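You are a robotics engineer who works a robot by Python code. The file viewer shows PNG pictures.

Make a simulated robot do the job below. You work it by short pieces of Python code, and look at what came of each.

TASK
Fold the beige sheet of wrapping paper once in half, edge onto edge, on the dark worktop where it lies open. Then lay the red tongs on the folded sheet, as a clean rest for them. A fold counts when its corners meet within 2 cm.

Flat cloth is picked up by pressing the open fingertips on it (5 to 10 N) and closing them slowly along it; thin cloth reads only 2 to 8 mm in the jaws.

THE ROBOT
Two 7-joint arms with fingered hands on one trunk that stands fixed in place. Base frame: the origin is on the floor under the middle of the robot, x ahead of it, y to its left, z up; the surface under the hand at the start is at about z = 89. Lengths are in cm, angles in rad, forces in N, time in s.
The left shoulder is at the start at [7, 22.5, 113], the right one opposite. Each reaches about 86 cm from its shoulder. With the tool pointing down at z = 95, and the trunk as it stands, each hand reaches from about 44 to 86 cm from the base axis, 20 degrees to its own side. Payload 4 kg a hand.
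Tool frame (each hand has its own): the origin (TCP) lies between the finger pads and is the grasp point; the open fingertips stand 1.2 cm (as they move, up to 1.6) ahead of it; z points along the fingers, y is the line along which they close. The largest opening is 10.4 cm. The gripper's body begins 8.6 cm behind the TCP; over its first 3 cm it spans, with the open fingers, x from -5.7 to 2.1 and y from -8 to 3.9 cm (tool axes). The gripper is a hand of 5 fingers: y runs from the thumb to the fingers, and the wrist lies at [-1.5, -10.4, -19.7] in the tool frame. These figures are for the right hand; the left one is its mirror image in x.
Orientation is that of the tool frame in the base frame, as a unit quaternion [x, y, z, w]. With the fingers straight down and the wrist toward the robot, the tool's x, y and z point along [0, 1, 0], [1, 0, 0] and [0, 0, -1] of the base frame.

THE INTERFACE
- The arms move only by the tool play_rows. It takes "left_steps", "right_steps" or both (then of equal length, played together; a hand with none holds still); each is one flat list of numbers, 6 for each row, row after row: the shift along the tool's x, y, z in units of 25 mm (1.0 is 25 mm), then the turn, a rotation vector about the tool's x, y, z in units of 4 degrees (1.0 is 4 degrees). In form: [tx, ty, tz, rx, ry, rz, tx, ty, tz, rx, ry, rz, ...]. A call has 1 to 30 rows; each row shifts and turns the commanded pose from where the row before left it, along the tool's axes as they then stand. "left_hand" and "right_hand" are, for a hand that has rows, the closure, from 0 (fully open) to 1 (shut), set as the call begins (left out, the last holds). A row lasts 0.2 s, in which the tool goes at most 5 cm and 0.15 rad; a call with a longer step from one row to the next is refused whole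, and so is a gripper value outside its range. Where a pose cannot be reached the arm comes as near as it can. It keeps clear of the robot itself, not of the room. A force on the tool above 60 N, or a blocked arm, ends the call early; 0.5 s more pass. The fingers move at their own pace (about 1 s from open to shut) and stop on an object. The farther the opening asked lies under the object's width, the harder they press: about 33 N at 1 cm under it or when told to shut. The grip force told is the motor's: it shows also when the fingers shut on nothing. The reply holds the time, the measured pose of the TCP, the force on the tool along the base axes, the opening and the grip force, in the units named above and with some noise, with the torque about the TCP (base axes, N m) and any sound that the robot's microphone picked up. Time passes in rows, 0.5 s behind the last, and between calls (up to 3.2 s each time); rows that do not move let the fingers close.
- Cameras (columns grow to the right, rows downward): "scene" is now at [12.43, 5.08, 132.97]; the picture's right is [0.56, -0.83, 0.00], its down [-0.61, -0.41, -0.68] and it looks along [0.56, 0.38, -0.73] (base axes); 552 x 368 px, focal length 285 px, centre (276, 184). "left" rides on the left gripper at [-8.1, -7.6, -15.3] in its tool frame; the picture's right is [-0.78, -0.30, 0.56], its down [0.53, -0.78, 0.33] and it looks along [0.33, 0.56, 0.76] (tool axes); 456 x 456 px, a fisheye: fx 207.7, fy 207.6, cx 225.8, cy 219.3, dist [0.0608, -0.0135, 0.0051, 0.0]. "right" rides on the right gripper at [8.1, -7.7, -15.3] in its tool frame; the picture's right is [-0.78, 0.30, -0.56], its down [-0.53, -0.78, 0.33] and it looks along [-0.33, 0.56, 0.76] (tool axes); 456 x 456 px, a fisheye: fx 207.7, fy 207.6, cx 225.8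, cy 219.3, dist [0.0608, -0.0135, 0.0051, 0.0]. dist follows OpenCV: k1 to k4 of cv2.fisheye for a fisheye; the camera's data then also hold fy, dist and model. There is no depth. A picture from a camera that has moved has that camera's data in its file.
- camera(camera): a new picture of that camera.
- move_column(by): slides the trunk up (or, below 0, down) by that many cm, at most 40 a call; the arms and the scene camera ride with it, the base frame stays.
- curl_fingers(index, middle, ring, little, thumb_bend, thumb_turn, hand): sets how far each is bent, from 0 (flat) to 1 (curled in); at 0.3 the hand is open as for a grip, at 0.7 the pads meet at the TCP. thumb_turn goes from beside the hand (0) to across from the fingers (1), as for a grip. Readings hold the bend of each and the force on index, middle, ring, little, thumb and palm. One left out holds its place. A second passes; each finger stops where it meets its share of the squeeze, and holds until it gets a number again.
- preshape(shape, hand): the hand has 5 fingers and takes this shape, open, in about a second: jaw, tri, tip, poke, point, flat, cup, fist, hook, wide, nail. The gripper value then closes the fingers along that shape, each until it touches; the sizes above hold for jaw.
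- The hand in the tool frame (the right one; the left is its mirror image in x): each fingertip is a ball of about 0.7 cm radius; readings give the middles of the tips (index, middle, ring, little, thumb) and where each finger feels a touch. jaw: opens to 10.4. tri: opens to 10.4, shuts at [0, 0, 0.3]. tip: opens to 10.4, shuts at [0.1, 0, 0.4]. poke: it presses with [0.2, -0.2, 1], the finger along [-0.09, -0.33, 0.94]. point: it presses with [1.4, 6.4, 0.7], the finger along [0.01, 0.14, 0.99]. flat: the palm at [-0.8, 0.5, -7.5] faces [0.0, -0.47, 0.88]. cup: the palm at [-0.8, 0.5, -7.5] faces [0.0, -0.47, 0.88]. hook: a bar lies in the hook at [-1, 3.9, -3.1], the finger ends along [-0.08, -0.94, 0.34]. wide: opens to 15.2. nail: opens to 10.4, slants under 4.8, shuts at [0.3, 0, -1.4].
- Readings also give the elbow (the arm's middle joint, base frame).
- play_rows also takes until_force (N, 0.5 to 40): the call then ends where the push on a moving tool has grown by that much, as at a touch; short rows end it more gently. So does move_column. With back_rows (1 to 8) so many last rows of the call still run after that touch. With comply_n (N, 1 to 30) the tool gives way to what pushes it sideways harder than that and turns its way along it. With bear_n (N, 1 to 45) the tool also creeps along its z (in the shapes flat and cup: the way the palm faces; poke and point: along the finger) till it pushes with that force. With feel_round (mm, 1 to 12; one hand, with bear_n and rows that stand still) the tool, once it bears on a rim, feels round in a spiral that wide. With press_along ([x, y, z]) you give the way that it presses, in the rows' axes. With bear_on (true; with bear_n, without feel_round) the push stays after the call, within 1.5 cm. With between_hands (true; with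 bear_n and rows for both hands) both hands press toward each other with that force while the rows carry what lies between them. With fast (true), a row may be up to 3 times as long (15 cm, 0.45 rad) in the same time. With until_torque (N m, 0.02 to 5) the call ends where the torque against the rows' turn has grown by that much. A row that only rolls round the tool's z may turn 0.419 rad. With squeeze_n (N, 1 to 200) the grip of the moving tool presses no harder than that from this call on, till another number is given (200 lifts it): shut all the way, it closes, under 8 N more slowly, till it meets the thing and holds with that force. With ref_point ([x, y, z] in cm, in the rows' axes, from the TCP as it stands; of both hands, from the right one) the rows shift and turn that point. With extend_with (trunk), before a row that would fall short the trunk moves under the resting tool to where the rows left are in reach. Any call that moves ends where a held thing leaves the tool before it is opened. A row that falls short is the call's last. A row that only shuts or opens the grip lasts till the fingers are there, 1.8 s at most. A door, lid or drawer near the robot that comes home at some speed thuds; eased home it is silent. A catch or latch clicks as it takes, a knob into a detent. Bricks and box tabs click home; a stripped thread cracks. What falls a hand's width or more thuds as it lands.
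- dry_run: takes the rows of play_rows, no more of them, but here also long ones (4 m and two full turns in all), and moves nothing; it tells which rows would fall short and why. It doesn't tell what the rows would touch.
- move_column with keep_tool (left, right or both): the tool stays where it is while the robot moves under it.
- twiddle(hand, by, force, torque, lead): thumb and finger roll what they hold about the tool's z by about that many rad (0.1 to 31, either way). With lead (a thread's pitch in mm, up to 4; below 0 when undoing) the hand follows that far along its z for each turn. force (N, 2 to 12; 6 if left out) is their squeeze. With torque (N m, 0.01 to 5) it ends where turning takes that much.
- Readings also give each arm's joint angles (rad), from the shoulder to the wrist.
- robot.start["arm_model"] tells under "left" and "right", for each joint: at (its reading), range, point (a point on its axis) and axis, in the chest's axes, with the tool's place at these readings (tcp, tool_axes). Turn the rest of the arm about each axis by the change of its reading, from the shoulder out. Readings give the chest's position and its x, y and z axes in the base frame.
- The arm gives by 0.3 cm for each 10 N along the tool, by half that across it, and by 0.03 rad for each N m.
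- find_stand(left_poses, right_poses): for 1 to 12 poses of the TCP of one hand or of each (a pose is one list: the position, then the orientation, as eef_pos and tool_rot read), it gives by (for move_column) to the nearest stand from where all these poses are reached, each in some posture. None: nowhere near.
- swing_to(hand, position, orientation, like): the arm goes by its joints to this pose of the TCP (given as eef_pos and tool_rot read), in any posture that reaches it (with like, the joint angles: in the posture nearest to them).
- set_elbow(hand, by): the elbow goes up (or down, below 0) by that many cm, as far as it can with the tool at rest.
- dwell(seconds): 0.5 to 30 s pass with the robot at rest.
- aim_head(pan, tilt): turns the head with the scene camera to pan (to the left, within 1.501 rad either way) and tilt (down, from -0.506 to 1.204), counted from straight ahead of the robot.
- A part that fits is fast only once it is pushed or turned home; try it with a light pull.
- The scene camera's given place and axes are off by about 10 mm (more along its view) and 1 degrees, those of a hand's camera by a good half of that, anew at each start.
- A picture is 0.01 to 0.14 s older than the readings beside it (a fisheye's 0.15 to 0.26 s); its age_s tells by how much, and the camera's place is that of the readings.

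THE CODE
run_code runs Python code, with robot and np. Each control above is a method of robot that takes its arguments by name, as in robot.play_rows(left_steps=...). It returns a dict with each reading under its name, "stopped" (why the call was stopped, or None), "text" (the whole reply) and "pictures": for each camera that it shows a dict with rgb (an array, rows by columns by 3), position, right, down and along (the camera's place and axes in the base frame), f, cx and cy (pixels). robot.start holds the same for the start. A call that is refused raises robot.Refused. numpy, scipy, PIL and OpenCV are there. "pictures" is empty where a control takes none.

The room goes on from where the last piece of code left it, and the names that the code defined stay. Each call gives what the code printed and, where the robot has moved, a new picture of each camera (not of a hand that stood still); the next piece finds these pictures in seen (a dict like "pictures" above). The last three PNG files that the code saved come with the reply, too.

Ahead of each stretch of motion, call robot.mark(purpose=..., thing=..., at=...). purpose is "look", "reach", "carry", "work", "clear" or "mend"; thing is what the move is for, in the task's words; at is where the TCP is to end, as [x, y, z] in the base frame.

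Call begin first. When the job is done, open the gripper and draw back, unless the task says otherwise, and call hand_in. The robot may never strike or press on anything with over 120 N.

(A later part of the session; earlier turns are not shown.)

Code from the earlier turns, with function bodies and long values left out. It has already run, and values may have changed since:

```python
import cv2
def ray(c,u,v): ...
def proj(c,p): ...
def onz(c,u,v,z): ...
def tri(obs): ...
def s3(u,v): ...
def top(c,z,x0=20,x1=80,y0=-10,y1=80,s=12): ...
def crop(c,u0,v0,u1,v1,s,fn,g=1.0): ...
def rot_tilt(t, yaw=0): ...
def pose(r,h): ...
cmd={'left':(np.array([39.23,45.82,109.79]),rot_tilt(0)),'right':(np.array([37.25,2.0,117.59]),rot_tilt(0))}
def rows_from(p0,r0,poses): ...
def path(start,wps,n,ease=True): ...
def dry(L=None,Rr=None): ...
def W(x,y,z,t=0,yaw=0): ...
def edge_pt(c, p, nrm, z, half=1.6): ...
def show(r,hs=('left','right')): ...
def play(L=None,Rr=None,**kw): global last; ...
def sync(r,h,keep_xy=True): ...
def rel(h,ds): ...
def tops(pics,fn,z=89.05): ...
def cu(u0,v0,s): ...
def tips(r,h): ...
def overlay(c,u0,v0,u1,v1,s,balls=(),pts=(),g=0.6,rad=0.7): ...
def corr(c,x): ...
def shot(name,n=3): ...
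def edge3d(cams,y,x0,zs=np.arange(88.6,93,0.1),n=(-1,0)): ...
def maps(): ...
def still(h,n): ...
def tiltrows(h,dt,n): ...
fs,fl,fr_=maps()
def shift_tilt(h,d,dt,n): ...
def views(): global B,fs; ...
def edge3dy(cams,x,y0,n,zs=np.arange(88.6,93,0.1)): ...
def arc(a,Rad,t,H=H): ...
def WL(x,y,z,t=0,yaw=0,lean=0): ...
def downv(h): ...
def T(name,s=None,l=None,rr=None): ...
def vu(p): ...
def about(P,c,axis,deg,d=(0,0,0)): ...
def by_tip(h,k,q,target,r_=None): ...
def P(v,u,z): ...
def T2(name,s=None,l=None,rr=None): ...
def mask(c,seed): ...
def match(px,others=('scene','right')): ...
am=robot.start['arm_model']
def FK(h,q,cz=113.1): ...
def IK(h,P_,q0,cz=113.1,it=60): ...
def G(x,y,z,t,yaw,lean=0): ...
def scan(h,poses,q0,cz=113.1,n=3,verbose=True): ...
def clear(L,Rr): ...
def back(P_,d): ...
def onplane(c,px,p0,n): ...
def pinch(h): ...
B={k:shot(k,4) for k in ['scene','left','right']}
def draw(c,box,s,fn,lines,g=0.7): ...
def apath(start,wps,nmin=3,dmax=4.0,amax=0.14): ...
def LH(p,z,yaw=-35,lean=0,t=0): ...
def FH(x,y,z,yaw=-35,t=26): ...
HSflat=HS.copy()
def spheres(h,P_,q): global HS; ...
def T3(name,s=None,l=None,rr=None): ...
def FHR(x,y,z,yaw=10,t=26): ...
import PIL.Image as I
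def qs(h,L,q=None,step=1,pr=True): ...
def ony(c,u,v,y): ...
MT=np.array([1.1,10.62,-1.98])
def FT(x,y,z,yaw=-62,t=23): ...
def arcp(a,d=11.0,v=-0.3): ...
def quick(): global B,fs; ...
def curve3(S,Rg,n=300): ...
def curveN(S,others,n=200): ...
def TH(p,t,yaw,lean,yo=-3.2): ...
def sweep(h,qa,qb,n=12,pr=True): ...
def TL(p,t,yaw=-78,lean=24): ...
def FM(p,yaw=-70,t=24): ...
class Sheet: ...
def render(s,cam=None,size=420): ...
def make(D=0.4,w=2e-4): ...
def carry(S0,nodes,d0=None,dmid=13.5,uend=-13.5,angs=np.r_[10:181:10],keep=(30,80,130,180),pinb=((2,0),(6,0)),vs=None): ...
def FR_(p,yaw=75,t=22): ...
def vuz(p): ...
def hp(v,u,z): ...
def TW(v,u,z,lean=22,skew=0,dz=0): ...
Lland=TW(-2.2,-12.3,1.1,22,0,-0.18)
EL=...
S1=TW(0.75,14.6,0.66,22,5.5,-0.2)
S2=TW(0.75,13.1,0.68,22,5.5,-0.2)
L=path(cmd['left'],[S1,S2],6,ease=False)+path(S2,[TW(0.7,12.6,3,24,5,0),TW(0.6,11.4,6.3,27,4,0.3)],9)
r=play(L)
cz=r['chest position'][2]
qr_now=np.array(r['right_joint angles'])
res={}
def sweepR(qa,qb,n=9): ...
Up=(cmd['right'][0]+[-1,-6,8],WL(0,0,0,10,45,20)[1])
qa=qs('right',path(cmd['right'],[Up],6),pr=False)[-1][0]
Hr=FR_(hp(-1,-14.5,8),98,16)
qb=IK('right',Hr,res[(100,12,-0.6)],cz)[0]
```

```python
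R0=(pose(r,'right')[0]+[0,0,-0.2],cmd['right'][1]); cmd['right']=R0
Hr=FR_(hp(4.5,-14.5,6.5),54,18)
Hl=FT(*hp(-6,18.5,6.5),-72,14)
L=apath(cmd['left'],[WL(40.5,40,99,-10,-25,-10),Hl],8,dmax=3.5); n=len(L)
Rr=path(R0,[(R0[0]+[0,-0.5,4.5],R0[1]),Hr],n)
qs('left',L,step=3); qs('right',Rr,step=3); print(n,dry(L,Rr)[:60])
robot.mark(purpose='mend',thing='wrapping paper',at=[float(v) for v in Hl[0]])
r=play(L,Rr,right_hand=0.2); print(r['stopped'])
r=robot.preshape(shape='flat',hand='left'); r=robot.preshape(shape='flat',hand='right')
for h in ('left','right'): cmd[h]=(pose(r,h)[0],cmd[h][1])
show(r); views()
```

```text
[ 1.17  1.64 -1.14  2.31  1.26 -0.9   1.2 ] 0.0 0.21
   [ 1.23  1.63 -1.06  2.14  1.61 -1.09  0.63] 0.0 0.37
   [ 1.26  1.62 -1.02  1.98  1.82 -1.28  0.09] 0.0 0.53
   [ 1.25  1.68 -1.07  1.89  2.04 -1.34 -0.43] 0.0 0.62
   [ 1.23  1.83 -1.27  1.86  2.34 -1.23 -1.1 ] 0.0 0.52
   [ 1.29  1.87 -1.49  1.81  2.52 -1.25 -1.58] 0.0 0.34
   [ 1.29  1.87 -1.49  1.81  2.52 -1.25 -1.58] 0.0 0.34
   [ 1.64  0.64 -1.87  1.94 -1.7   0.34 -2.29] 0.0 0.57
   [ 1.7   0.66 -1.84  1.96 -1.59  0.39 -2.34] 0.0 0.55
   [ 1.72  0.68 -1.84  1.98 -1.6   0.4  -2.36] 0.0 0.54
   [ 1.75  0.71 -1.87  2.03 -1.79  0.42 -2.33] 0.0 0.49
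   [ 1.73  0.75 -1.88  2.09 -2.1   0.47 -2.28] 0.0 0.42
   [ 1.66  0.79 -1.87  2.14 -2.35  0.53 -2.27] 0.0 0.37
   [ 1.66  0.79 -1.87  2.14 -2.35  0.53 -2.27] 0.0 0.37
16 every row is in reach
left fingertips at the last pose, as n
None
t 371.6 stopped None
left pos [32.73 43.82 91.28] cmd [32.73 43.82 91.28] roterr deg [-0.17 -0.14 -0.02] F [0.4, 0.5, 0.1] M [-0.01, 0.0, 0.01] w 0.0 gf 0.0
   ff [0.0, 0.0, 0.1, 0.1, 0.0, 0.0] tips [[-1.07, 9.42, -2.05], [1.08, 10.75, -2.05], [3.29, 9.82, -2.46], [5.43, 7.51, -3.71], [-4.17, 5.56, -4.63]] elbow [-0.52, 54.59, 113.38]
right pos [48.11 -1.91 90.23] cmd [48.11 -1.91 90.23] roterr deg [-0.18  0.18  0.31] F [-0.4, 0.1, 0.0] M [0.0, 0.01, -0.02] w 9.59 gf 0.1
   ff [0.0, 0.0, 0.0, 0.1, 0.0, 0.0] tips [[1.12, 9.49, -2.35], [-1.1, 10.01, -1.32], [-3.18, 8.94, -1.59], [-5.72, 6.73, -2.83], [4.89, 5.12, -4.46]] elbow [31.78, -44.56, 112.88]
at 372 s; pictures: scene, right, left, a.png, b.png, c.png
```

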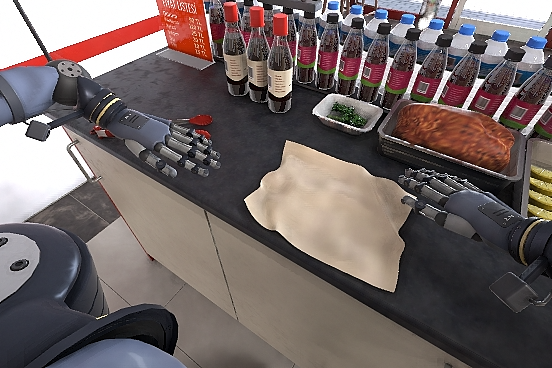

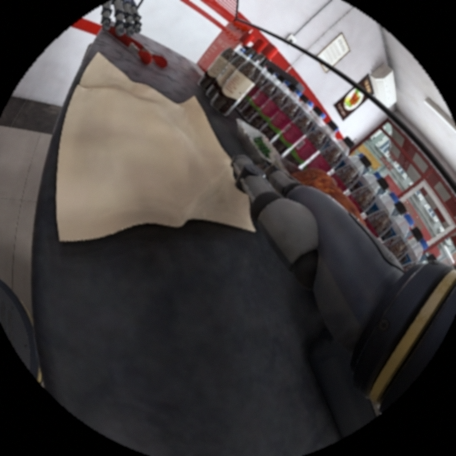

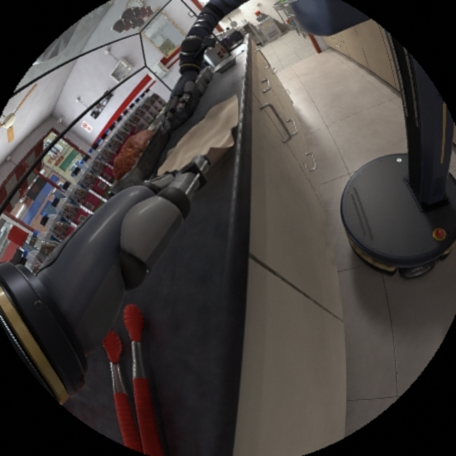

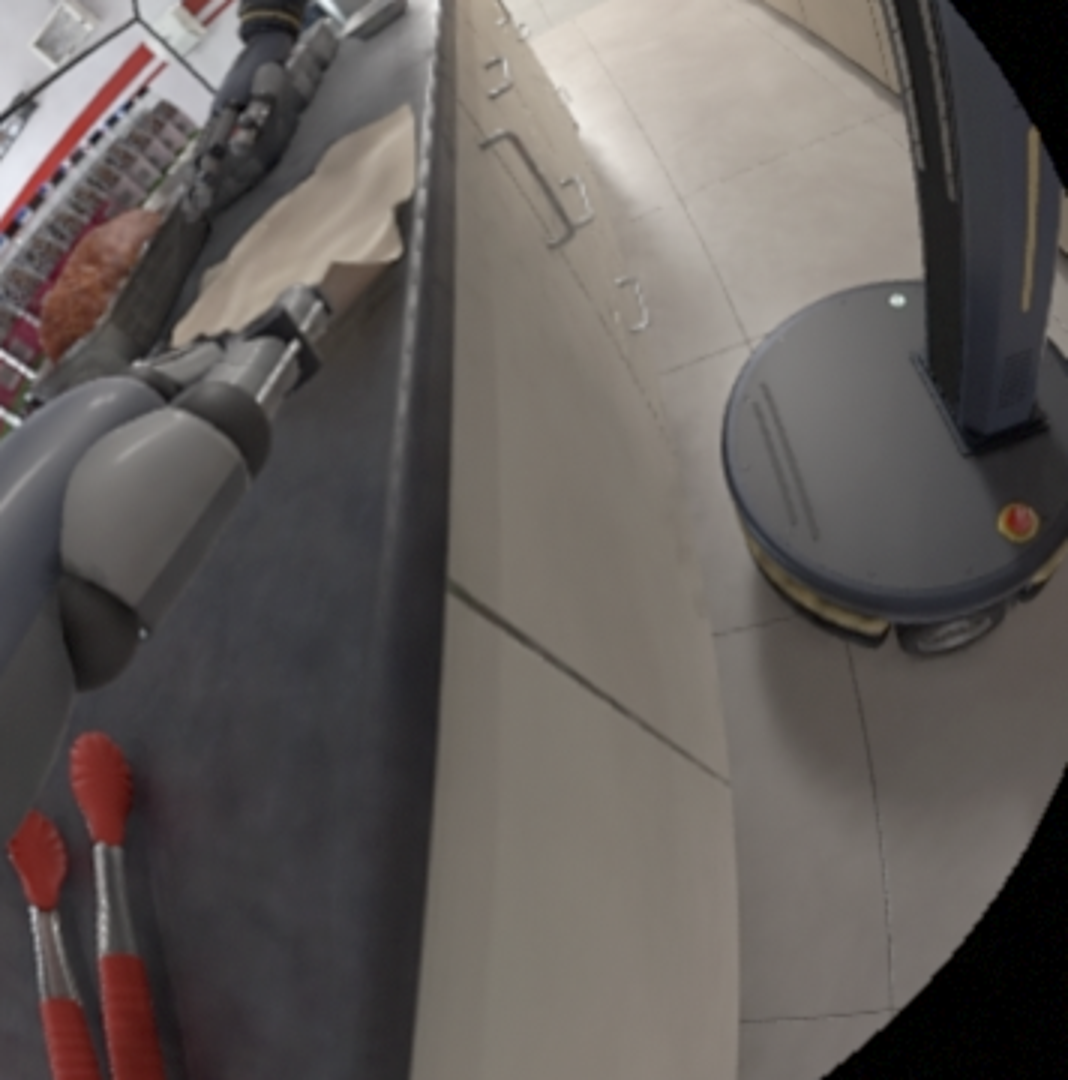

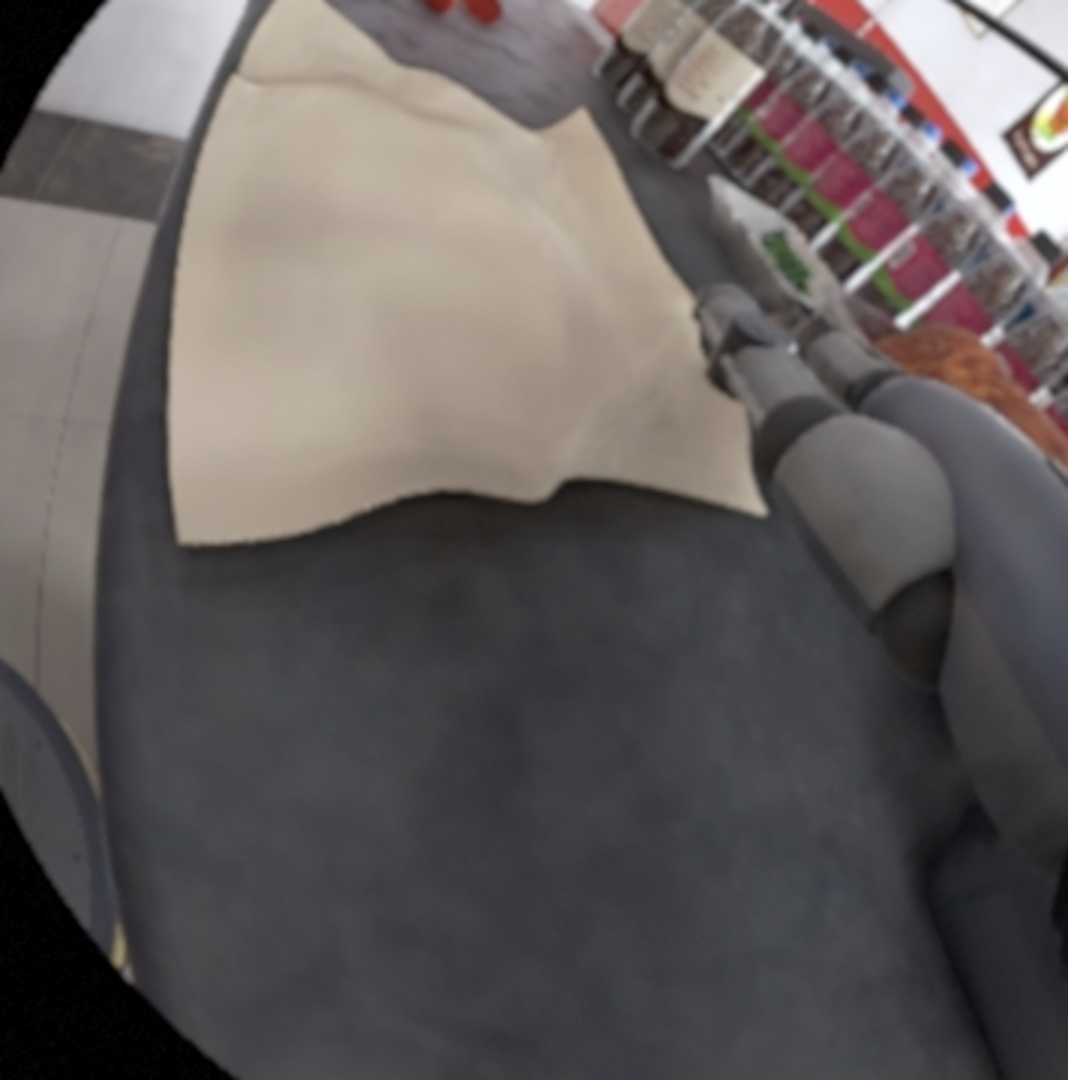

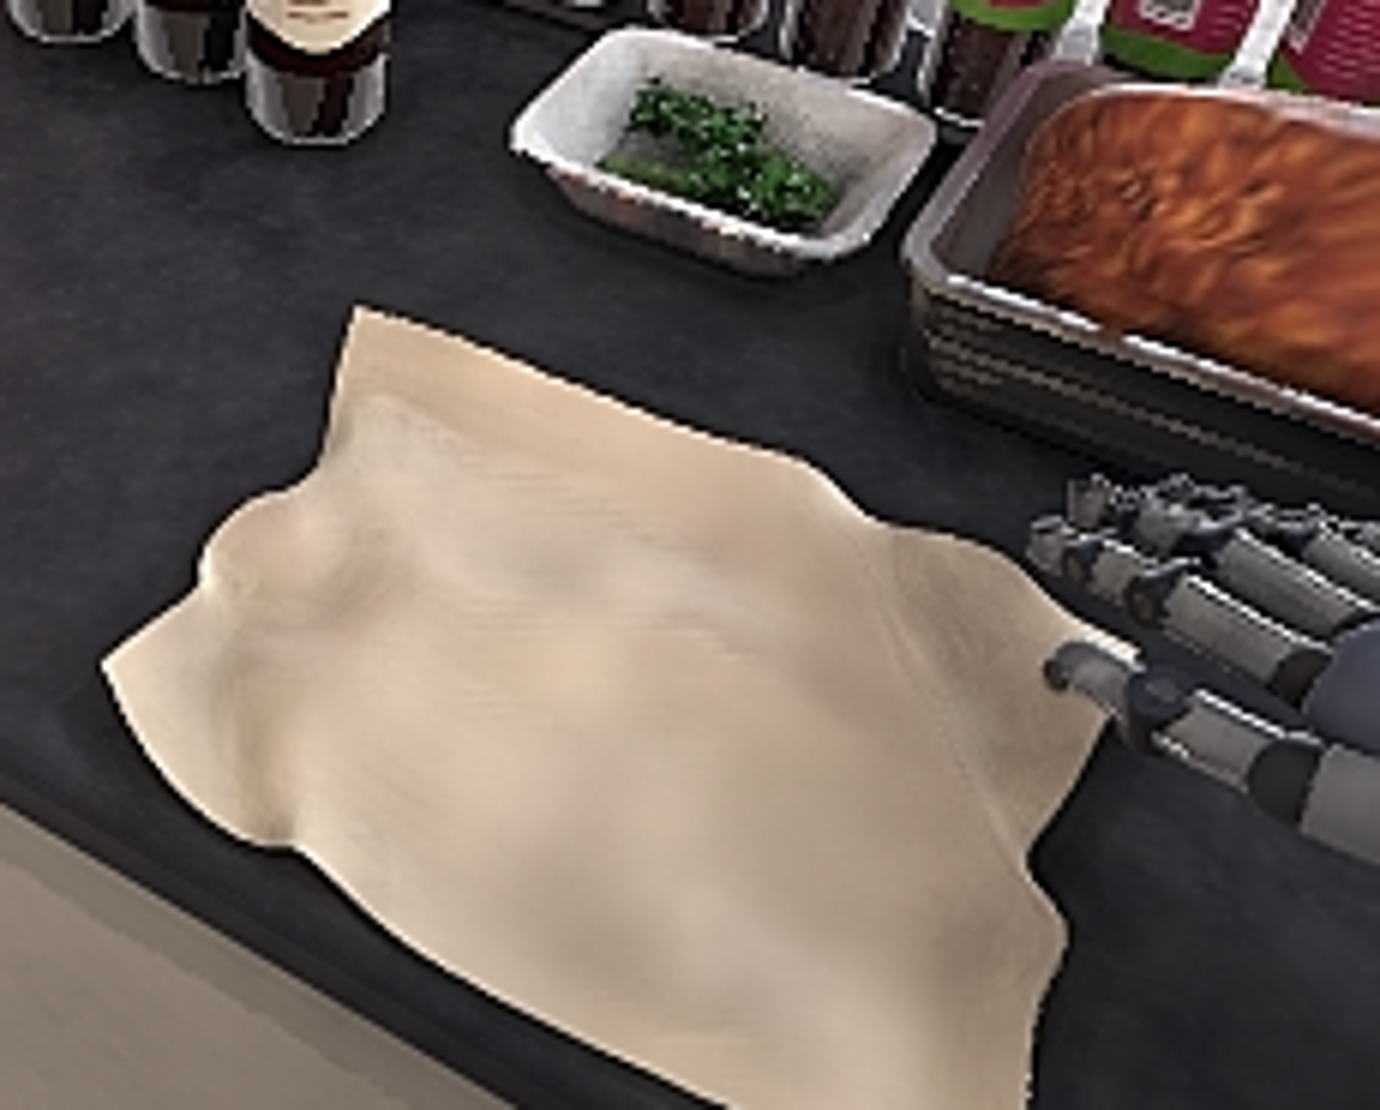

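```python
FOC=np.array([47,12,91.]); u0,v0=228,110
crop(B['scene'],u0,v0,u0+200,v0+195,6,'c.png',1.0); fs_old=fs; 
NL=T3('NL',s=(101,665),l=(330,262)); FL=T3('FL',s=(356,306),rr=(584,108))
EL=curveN([(356,306),(340,380),(322,455),(290,490),(245,507),(210,545),(198,588),(150,628),(101,665)],
   [(B['right'],fr_,[(584,108),(560,123),(537,130),(490,102),(440,73),(395,62),(360,30),(325,0),(298,-20)])])
print(vuz(EL))
print('NR',onz(B['right'],*fr_(178,546),89.2),'FR',onz(B['right'],*fr_(768,516),89.2))
I.fromarray(np.hstack([top(B['scene'],89.3,28,70,-8,42,14),top(B['right'],89.3,28,70,-8,42,14)])).save('a.png')
```

```text
NL [35.1 27.4 93.2] err 1.0
FL [54.3 30.7 92.1] err 0.4
(356, 306) [54.3 30.7 92. ] [0.1]
(340, 380) [52.6 30.3 89.8] [0.1]
(322, 455) [48.2 28.3 90.5] [0.2]
(290, 490) [45.8 28.  91. ] [0.3]
(245, 507) [44.4 28.9 90.8] [0.]
(210, 545) [42.6 29.1 90.5] [0.1]
(198, 588) [40.2 27.7 91.4] [0.2]
(150, 628) [37.2 27.3 92.6] [0.2]
(101, 665) [35.1 27.5 92.9] [2.3]
[[10.  10.4  2.8]
 [ 8.3 10.4  0.6]
 [ 3.5  9.4  1.3]
 [ 1.1  9.7  1.8]
 [-0.  10.9  1.6]
 [-1.8 11.5  1.3]
 [-4.5 10.8  2.2]
 [-7.4 11.1  3.4]
 [-9.5 11.7  3.7]]
NR [34.94  0.77 89.2 ] FR [56.52  2.25 89.2 ]
at 372 s; pictures: c.png, a.png
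```

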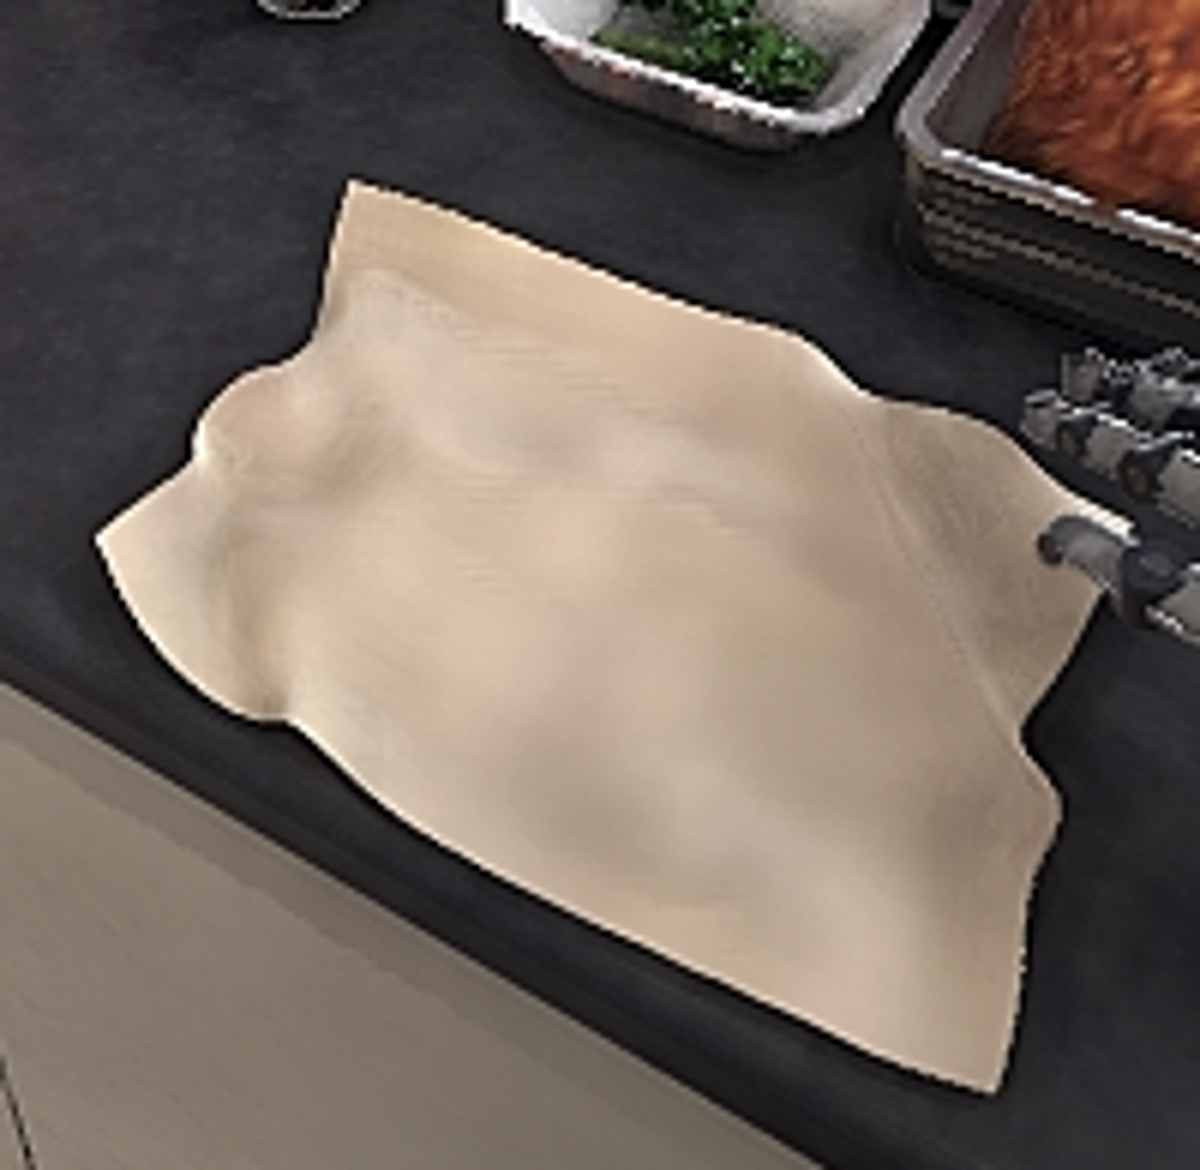

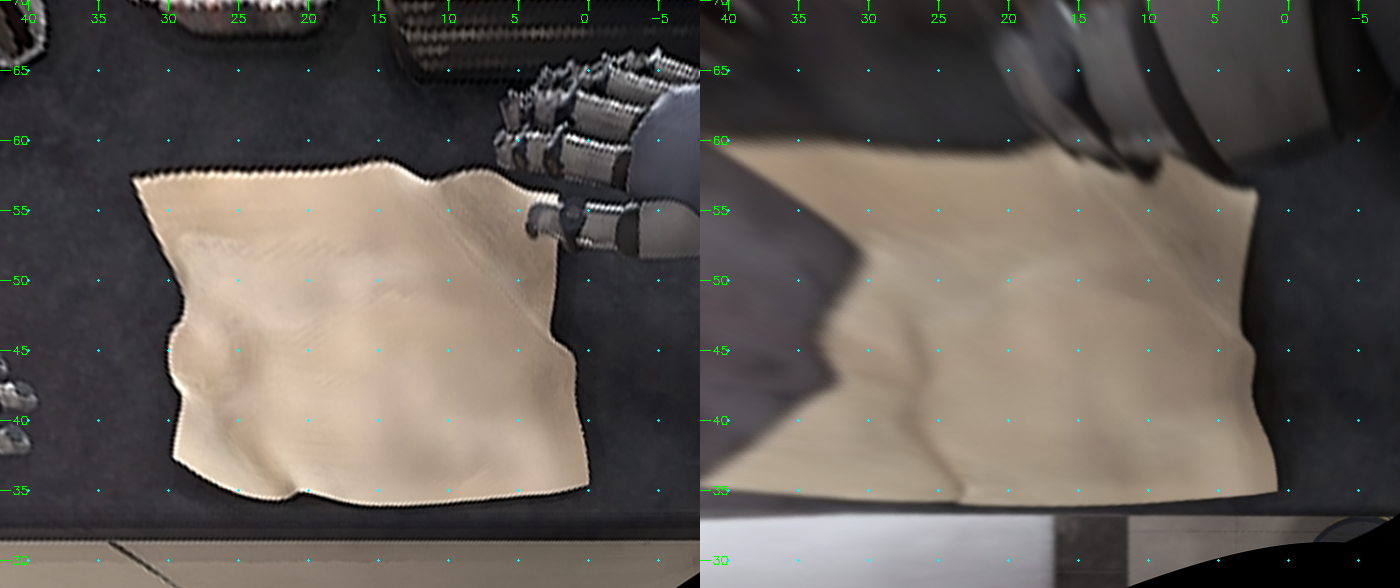

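```python
views()
```

```text
at 372 s; pictures: a.png, b.png, c.png
```

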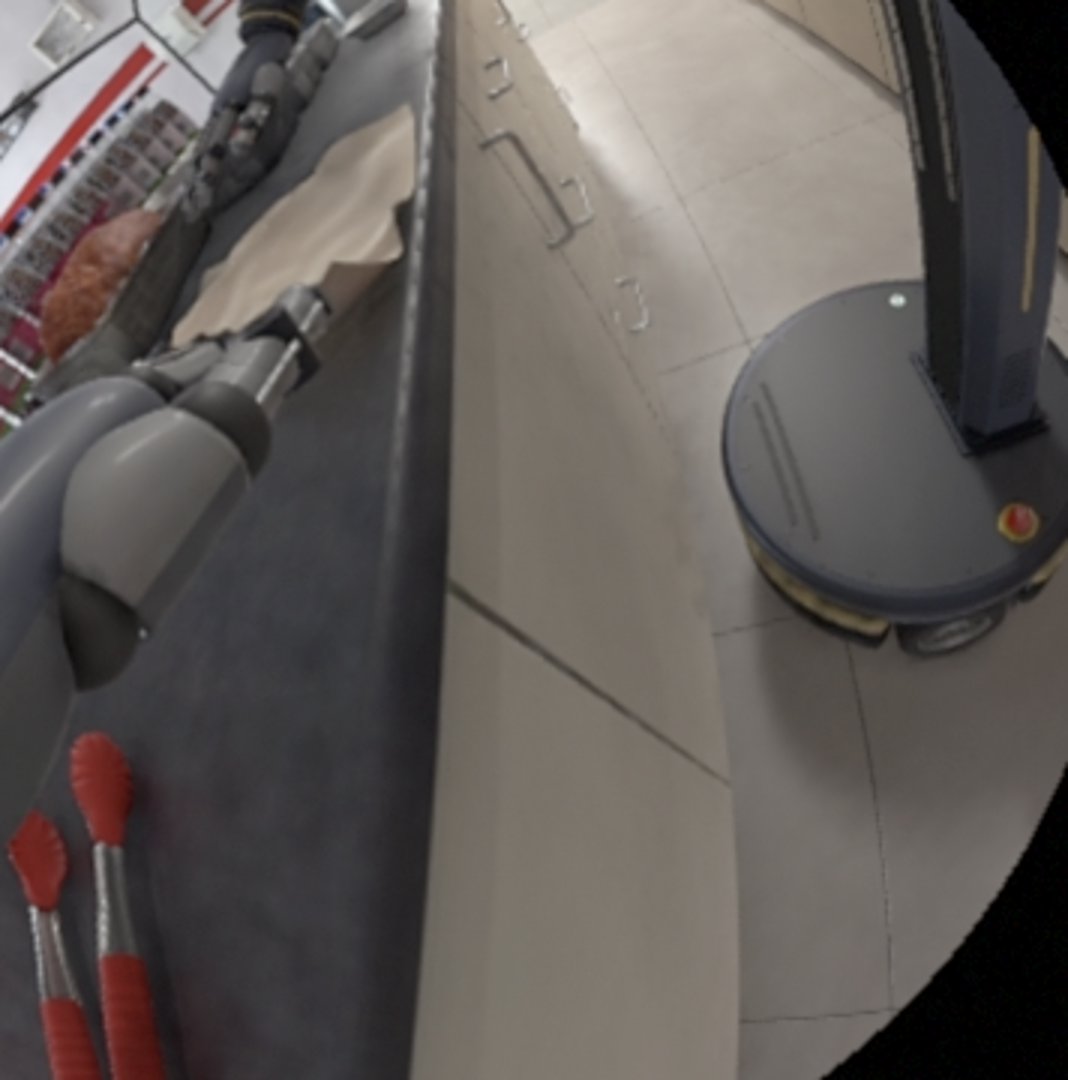

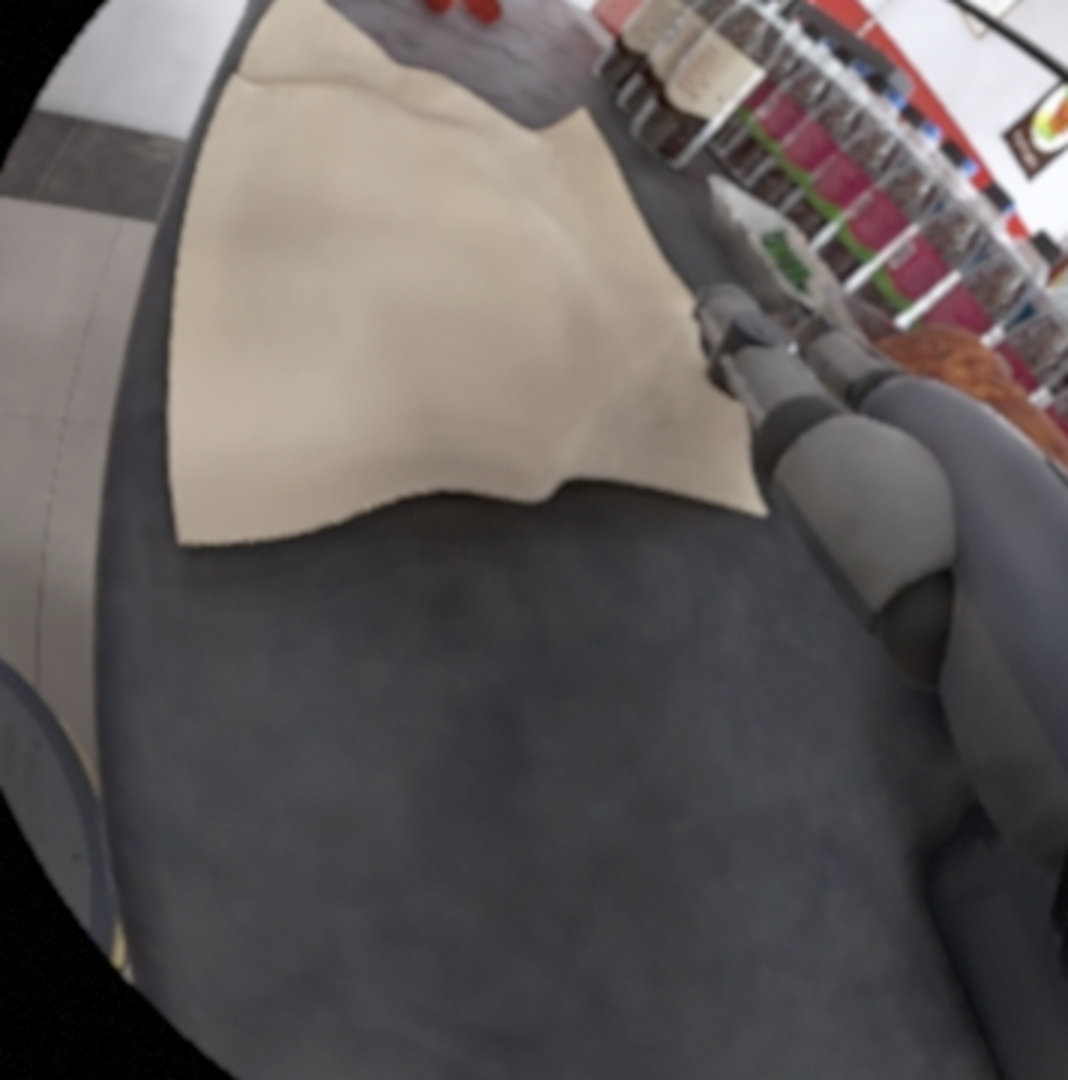

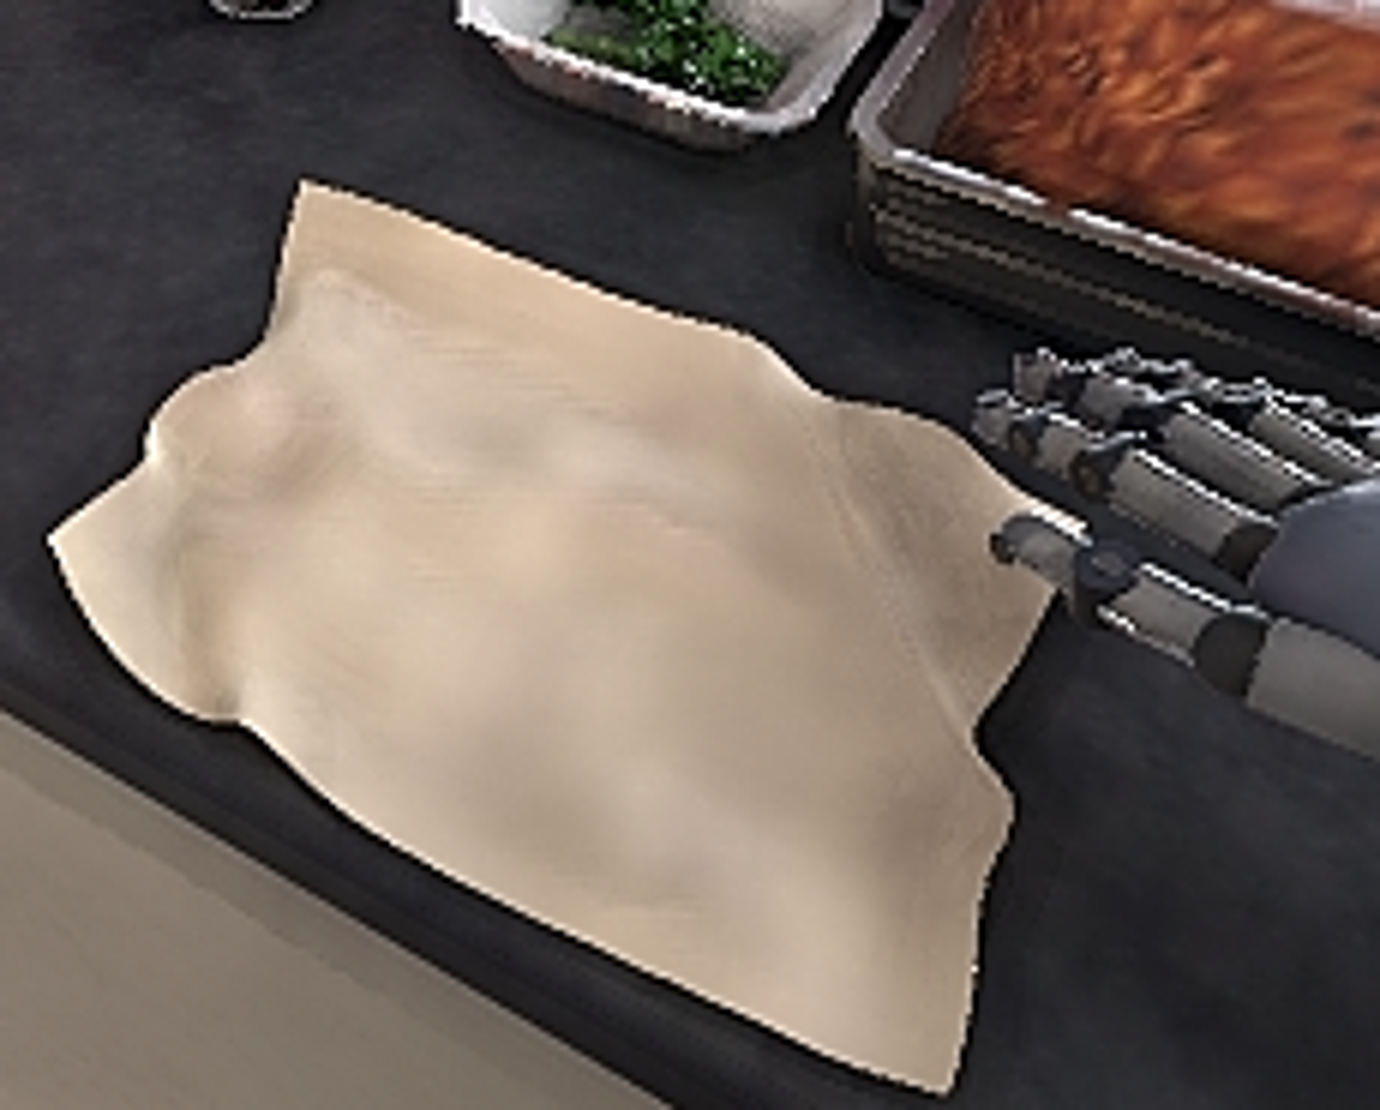

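```python
show(r)
print(np.round(tips(r,'left'),1)); print(np.round(tips(r,'right'),1))
print(r['left_joint angles'],r['right_joint angles'],r['chest position'])
ang=np.radians(4); V=np.array([np.cos(ang),np.sin(ang),0]); U=np.array([-np.sin(ang),np.cos(ang),0]); H0=np.array([45.3,15.6,89.2])
def tp(h,P_): return P_[0]+P_[1].apply(np.array(r[h+'_fingertips']))
for t in (18,22,26):
    P_=by_tip('right',1,rot_tilt(t,54),(52.5,4.5,89.8)); print(t,np.round(tp('right',P_),1).tolist()); qs('right',[P_]*3,step=5)
for yaw in (-70,-80,-88):
  for t in (20,24):
    P_=FM((39,24.5,89.85),yaw,t); print(yaw,t,np.round(tp('left',P_),1).tolist()); qs('left',path(cmd['left'],[P_],5),step=9)
cv2.imwrite('d.png',top(B['scene'],89.2,28,66,-8,40,22)[...,::-1])
```

```text
t 371.6 stopped None
left pos [32.73 43.82 91.28] cmd [32.73 43.82 91.28] roterr deg [-0.17 -0.14 -0.02] F [0.4, 0.5, 0.1] M [-0.01, 0.0, 0.01] w 0.0 gf 0.0
   ff [0.0, 0.0, 0.1, 0.1, 0.0, 0.0] tips [[-1.07, 9.42, -2.05], [1.08, 10.75, -2.05], [3.29, 9.82, -2.46], [5.43, 7.51, -3.71], [-4.17, 5.56, -4.63]] elbow [-0.52, 54.59, 113.38]
right pos [48.11 -1.91 90.23] cmd [48.11 -1.91 90.23] roterr deg [-0.18  0.18  0.31] F [-0.4, 0.1, 0.0] M [0.0, 0.01, -0.02] w 9.59 gf 0.1
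   ff [0.0, 0.0, 0.0, 0.1, 0.0, 0.0] tips [[1.12, 9.49, -2.35], [-1.1, 10.01, -1.32], [-3.18, 8.94, -1.59], [-5.72, 6.73, -2.83], [4.89, 5.12, -4.46]] elbow [31.78, -44.56, 112.88]
[[34.4 35.3 95.6]
 [36.8 34.7 95.9]
 [38.6 36.4 96.1]
 [39.9 39.4 96.7]
 [30.1 38.5 97.1]]
[[52.1  5.5 95.4]
 [54.3  4.9 94.5]
 [55.4  2.8 94.5]
 [56.  -0.7 95. ]
 [46.2  3.8 96. ]]
[1.307, 1.871, -1.497, 1.812, 2.519, -1.255, -1.564] [1.656, 0.791, -1.869, 2.138, -2.337, 0.527, -2.283] [-0.01, 0.13, 111.56]
18 [[50.2, 5.1, 90.6], [52.5, 4.5, 89.8], [53.5, 2.4, 89.7], [54.1, -1.1, 90.2], [44.4, 3.5, 91.3]]
   [ 1.42  0.83 -1.77  2.17 -2.53  0.58 -2.27] 0.0 0.33
   [ 1.39  0.83 -1.74  2.17 -2.51  0.59 -2.3 ] 0.0 0.34
22 [[50.2, 5.1, 90.6], [52.5, 4.5, 89.8], [53.5, 2.4, 89.6], [54.1, -1.1, 90.0], [44.3, 3.4, 90.9]]
   [ 1.17  0.85 -1.55  2.17 -2.57  0.58 -2.4 ] 0.0 0.29
   [ 1.08  0.85 -1.45  2.17 -2.52  0.62 -2.49] 0.0 0.34
26 [[50.2, 5.1, 90.5], [52.5, 4.5, 89.8], [53.5, 2.4, 89.6], [54.1, -1.1, 89.7], [44.3, 3.4, 90.5]]
   [ 0.93  0.85 -1.34  2.15 -2.59  0.56 -2.53] 0.0 0.27
   [ 0.82  0.83 -1.21  2.15 -2.53  0.61 -2.66] 0.0 0.34
-70 20 [[36.6, 24.9, 89.4], [39.0, 24.5, 89.8], [40.7, 26.2, 89.9], [41.9, 29.4, 90.3], [32.1, 28.1, 90.5]]
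   [ 1.32  1.87 -1.55  1.85  2.52 -1.2  -1.57] 0.0 0.34
   [ 1.46  1.76 -1.89  2.02  2.54 -0.84 -1.6 ] 0.0 0.33
-70 24 [[36.6, 24.9, 89.3], [39.0, 24.5, 89.8], [40.7, 26.2, 89.8], [41.8, 29.4, 90.0], [32.1, 28.1, 90.1]]
   [ 1.34  1.87 -1.57  1.85  2.53 -1.2  -1.57] 0.0 0.34
   [ 1.79  1.78 -2.22  1.98  2.56 -0.87 -1.66] 0.0 0.3
-80 20 [[36.7, 25.4, 89.4], [39.0, 24.5, 89.8], [41.0, 25.9, 89.9], [42.7, 28.8, 90.3], [32.8, 29.3, 90.5]]
   [ 1.32  1.85 -1.54  1.83  2.52 -1.22 -1.58] 0.0 0.34
   [ 1.42  1.63 -1.82  1.87  2.57 -1.01 -1.69] 0.0 0.29
-80 24 [[36.7, 25.3, 89.3], [39.0, 24.5, 89.8], [41.0, 25.9, 89.8], [42.7, 28.8, 90.0], [32.8, 29.3, 90.1]]
   [ 1.34  1.85 -1.56  1.83  2.53 -1.22 -1.58] 0.0 0.34
   [ 1.62  1.62 -2.07  1.84  2.66 -1.02 -1.79] 0.0 0.2
-88 20 [[36.8, 25.7, 89.4], [39.0, 24.5, 89.8], [41.2, 25.6, 89.9], [43.2, 28.3, 90.3], [33.6, 30.1, 90.5]]
   [ 1.32  1.83 -1.54  1.82  2.52 -1.24 -1.59] 0.0 0.34
   [ 1.31  1.53 -1.68  1.76  2.57 -1.15 -1.75] 0.0 0.29
-88 24 [[36.8, 25.6, 89.3], [39.0, 24.5, 89.8], [41.2, 25.6, 89.8], [43.2, 28.3, 90.0], [33.6, 30.1, 90.1]]
   [ 1.34  1.83 -1.56  1.81  2.53 -1.24 -1.59] 0.0 0.34
   [ 1.33  1.52 -1.76  1.72  2.67 -1.16 -1.84] 0.0 0.2
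at 372 s; pictures: d.png
```

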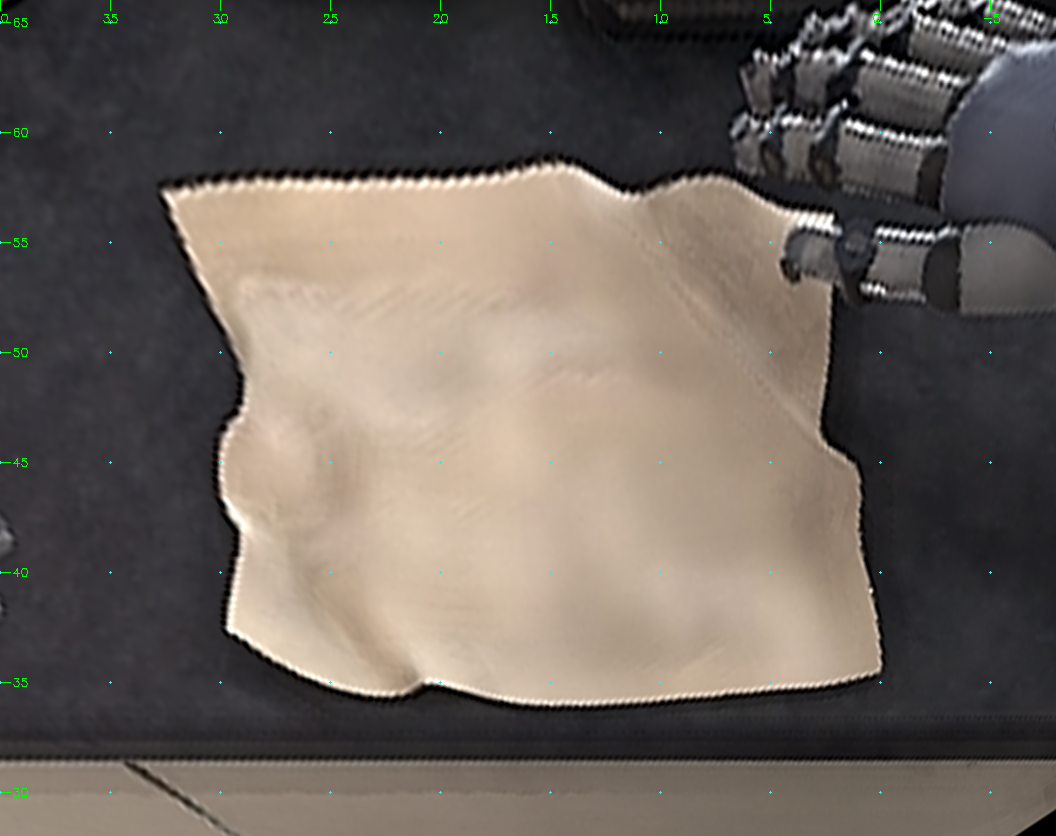

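```python
rr_=robot.camera(camera='scene'); print(rr_.keys()); print(rr_['text'][:1500]); print(MT)
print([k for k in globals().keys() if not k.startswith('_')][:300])
```

```text
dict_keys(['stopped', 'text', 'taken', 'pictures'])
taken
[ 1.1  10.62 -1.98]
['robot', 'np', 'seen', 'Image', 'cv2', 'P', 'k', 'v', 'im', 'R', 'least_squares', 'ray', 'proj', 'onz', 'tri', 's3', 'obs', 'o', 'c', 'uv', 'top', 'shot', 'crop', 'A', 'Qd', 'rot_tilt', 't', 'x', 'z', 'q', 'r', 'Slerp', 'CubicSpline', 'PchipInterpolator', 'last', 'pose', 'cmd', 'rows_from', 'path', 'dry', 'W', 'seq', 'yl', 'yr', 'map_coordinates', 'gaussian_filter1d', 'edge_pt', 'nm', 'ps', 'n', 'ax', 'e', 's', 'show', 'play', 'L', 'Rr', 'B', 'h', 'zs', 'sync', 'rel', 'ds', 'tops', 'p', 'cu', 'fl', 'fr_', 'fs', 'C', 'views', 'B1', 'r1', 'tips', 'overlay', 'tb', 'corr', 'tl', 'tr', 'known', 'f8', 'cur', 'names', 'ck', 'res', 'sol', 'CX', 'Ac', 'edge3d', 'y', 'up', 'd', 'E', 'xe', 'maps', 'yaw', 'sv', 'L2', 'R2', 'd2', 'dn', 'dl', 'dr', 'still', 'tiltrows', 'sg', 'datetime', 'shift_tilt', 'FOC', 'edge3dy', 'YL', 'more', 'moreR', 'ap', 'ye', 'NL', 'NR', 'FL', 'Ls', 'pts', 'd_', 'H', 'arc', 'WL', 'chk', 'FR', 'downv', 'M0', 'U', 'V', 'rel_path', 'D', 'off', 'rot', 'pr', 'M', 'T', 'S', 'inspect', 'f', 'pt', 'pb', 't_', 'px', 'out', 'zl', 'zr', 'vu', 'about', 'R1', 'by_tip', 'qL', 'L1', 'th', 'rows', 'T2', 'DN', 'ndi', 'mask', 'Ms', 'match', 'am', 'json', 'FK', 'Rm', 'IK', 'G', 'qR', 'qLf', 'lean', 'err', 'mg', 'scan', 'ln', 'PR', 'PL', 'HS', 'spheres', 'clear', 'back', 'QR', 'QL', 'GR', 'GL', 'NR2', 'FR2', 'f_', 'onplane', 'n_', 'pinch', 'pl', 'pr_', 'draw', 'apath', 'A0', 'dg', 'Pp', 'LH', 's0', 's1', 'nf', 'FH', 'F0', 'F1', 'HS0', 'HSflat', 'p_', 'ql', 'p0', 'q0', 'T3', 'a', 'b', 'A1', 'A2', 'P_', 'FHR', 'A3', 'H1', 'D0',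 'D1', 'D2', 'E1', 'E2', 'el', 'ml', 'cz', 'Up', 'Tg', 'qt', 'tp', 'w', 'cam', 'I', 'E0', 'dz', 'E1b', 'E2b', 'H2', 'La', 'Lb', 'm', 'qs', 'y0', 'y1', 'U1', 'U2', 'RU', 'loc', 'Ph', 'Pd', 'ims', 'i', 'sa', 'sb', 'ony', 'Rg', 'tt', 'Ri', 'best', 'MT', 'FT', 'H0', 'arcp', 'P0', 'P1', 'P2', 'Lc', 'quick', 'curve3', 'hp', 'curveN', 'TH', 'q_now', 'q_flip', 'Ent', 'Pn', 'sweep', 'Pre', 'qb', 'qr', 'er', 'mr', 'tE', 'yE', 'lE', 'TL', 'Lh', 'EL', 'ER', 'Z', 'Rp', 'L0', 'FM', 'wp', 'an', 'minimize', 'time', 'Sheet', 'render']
at 372 s; pictures: none, as the robot has not moved
```

```python
r=robot.dwell(seconds=0.5); show(r)
print(np.round(tips(r,'left'),1)); print(np.round(tips(r,'right'),1))
def tp(h,P_): return P_[0]+P_[1].apply(np.array(r[h+'_fingertips']))
for t in (18,22,26):
    P_=by_tip('right',1,rot_tilt(t,54),(52.5,4.5,89.8)); print(t,np.round(tp('right',P_),1).tolist()); qs('right',path(cmd['right'],[P_],4),step=9)
for yaw in (-70,-80):
  for t in (20,24):
    P_=FM((39,24.5,89.85),yaw,t); print(yaw,t,np.round(tp('left',P_),1).tolist())
print(HSflat if len(str(HSflat))<1500 else str(HSflat)[:1500])
```

```text
t 372.5 stopped None
left pos [32.9  43.77 91.33] cmd [32.73 43.82 91.28] roterr deg [-0.19 -0.03 -0.03] F [0.2, -0.9, -1.1] M [-0.02, 0.01, -0.04] w 0.0 gf 0.0
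   ff [0.0, 0.0, 0.1, 0.1, 0.1, 0.0] tips [[-1.07, 9.42, -2.05], [1.08, 10.75, -2.05], [3.29, 9.82, -2.46], [5.43, 7.51, -3.71], [-4.17, 5.56, -4.63]] elbow [-0.46, 54.38, 114.08]
right pos [48.35 -1.83 90.16] cmd [48.11 -1.91 90.23] roterr deg [-0.08  0.06  0.05] F [0.1, -0.2, -0.2] M [-0.05, -0.01, 0.03] w 0.01 gf 0.0
   ff [0.1, 0.0, 0.0, 0.0, 0.0, 0.0] tips [[1.16, 9.61, -2.45], [-1.11, 10.58, -1.89], [-3.18, 9.65, -2.32], [-5.45, 7.56, -3.56], [4.1, 5.77, -4.75]] elbow [31.63, -44.72, 113.15]
[[34.5 35.2 95.6]
 [37.  34.7 96. ]
 [38.8 36.3 96.1]
 [40.  39.4 96.8]
 [30.2 38.4 97.2]]
[[52.3  5.6 95.4]
 [54.8  5.2 95.2]
 [55.9  3.2 95.3]
 [56.3 -0.1 95.9]
 [47.4  3.8 96.5]]
18 [[50.0, 4.9, 90.0], [52.5, 4.5, 89.8], [53.6, 2.5, 89.9], [54.0, -0.8, 90.5], [45.1, 3.1, 91.0]]
   [ 1.61  0.8  -1.86  2.15 -2.4   0.54 -2.26] 0.0 0.36
   [ 1.35  0.84 -1.72  2.17 -2.53  0.59 -2.32] 0.0 0.33
22 [[50.0, 4.9, 90.0], [52.5, 4.5, 89.8], [53.6, 2.5, 89.9], [54.0, -0.8, 90.2], [45.0, 3.1, 90.6]]
   [ 1.59  0.81 -1.85  2.15 -2.43  0.53 -2.24] 0.0 0.36
   [ 1.07  0.86 -1.46  2.16 -2.55  0.6  -2.48] 0.0 0.31
26 [[50.0, 4.9, 89.9], [52.5, 4.5, 89.8], [53.6, 2.5, 89.8], [54.0, -0.8, 90.0], [45.0, 3.1, 90.3]]
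   [ 1.57  0.81 -1.84  2.16 -2.46  0.52 -2.23] 0.0 0.36
   [ 0.82  0.84 -1.23  2.15 -2.55  0.58 -2.64] 0.0 0.31
-70 20 [[36.6, 24.9, 89.4], [39.0, 24.5, 89.8], [40.7, 26.2, 89.9], [41.9, 29.4, 90.3], [32.1, 28.1, 90.5]]
-70 24 [[36.6, 24.9, 89.3], [39.0, 24.5, 89.8], [40.7, 26.2, 89.8], [41.8, 29.4, 90.0], [32.1, 28.1, 90.1]]
-80 20 [[36.7, 25.4, 89.4], [39.0, 24.5, 89.8], [41.0, 25.9, 89.9], [42.7, 28.8, 90.3], [32.8, 29.3, 90.5]]
-80 24 [[36.7, 25.3, 89.3], [39.0, 24.5, 89.8], [41.0, 25.9, 89.8], [42.7, 28.8, 90.0], [32.8, 29.3, 90.1]]
[[  1.1   9.4  -2.3   1. ]
 [  4.4   5.4  -4.6   1.2]
 [  0.8   6.   -4.5   1. ]
 [ -1.1   2.   -4.    1.2]
 [ -2.8   1.8  -4.3   1.2]
 [ -4.3   1.5  -5.5   1.2]
 [  0.7   2.5  -8.    1.5]
 [ -1.1   2.5  -8.    1.5]
 [ -2.9   2.3  -8.3   1.5]
 [ -4.5   2.   -9.    1.5]
 [  3.5   2.   -7.    1.5]
 [  2.   -2.  -10.    1.8]
 [  0.   -1.  -10.5   2.6]
 [ -3.5  -1.  -10.5   2.6]
 [  0.   -4.5 -12.5   2.6]
 [ -3.5  -4.5 -12.5   2.6]
 [ -1.5  -7.  -15.5   4. ]
 [ -1.5 -10.4 -19.7   5.5]
 [  8.6  -8.6 -16.5   2.8]
 [  4.   -9.  -17.    1.5]]
at 373 s; pictures: scene
```

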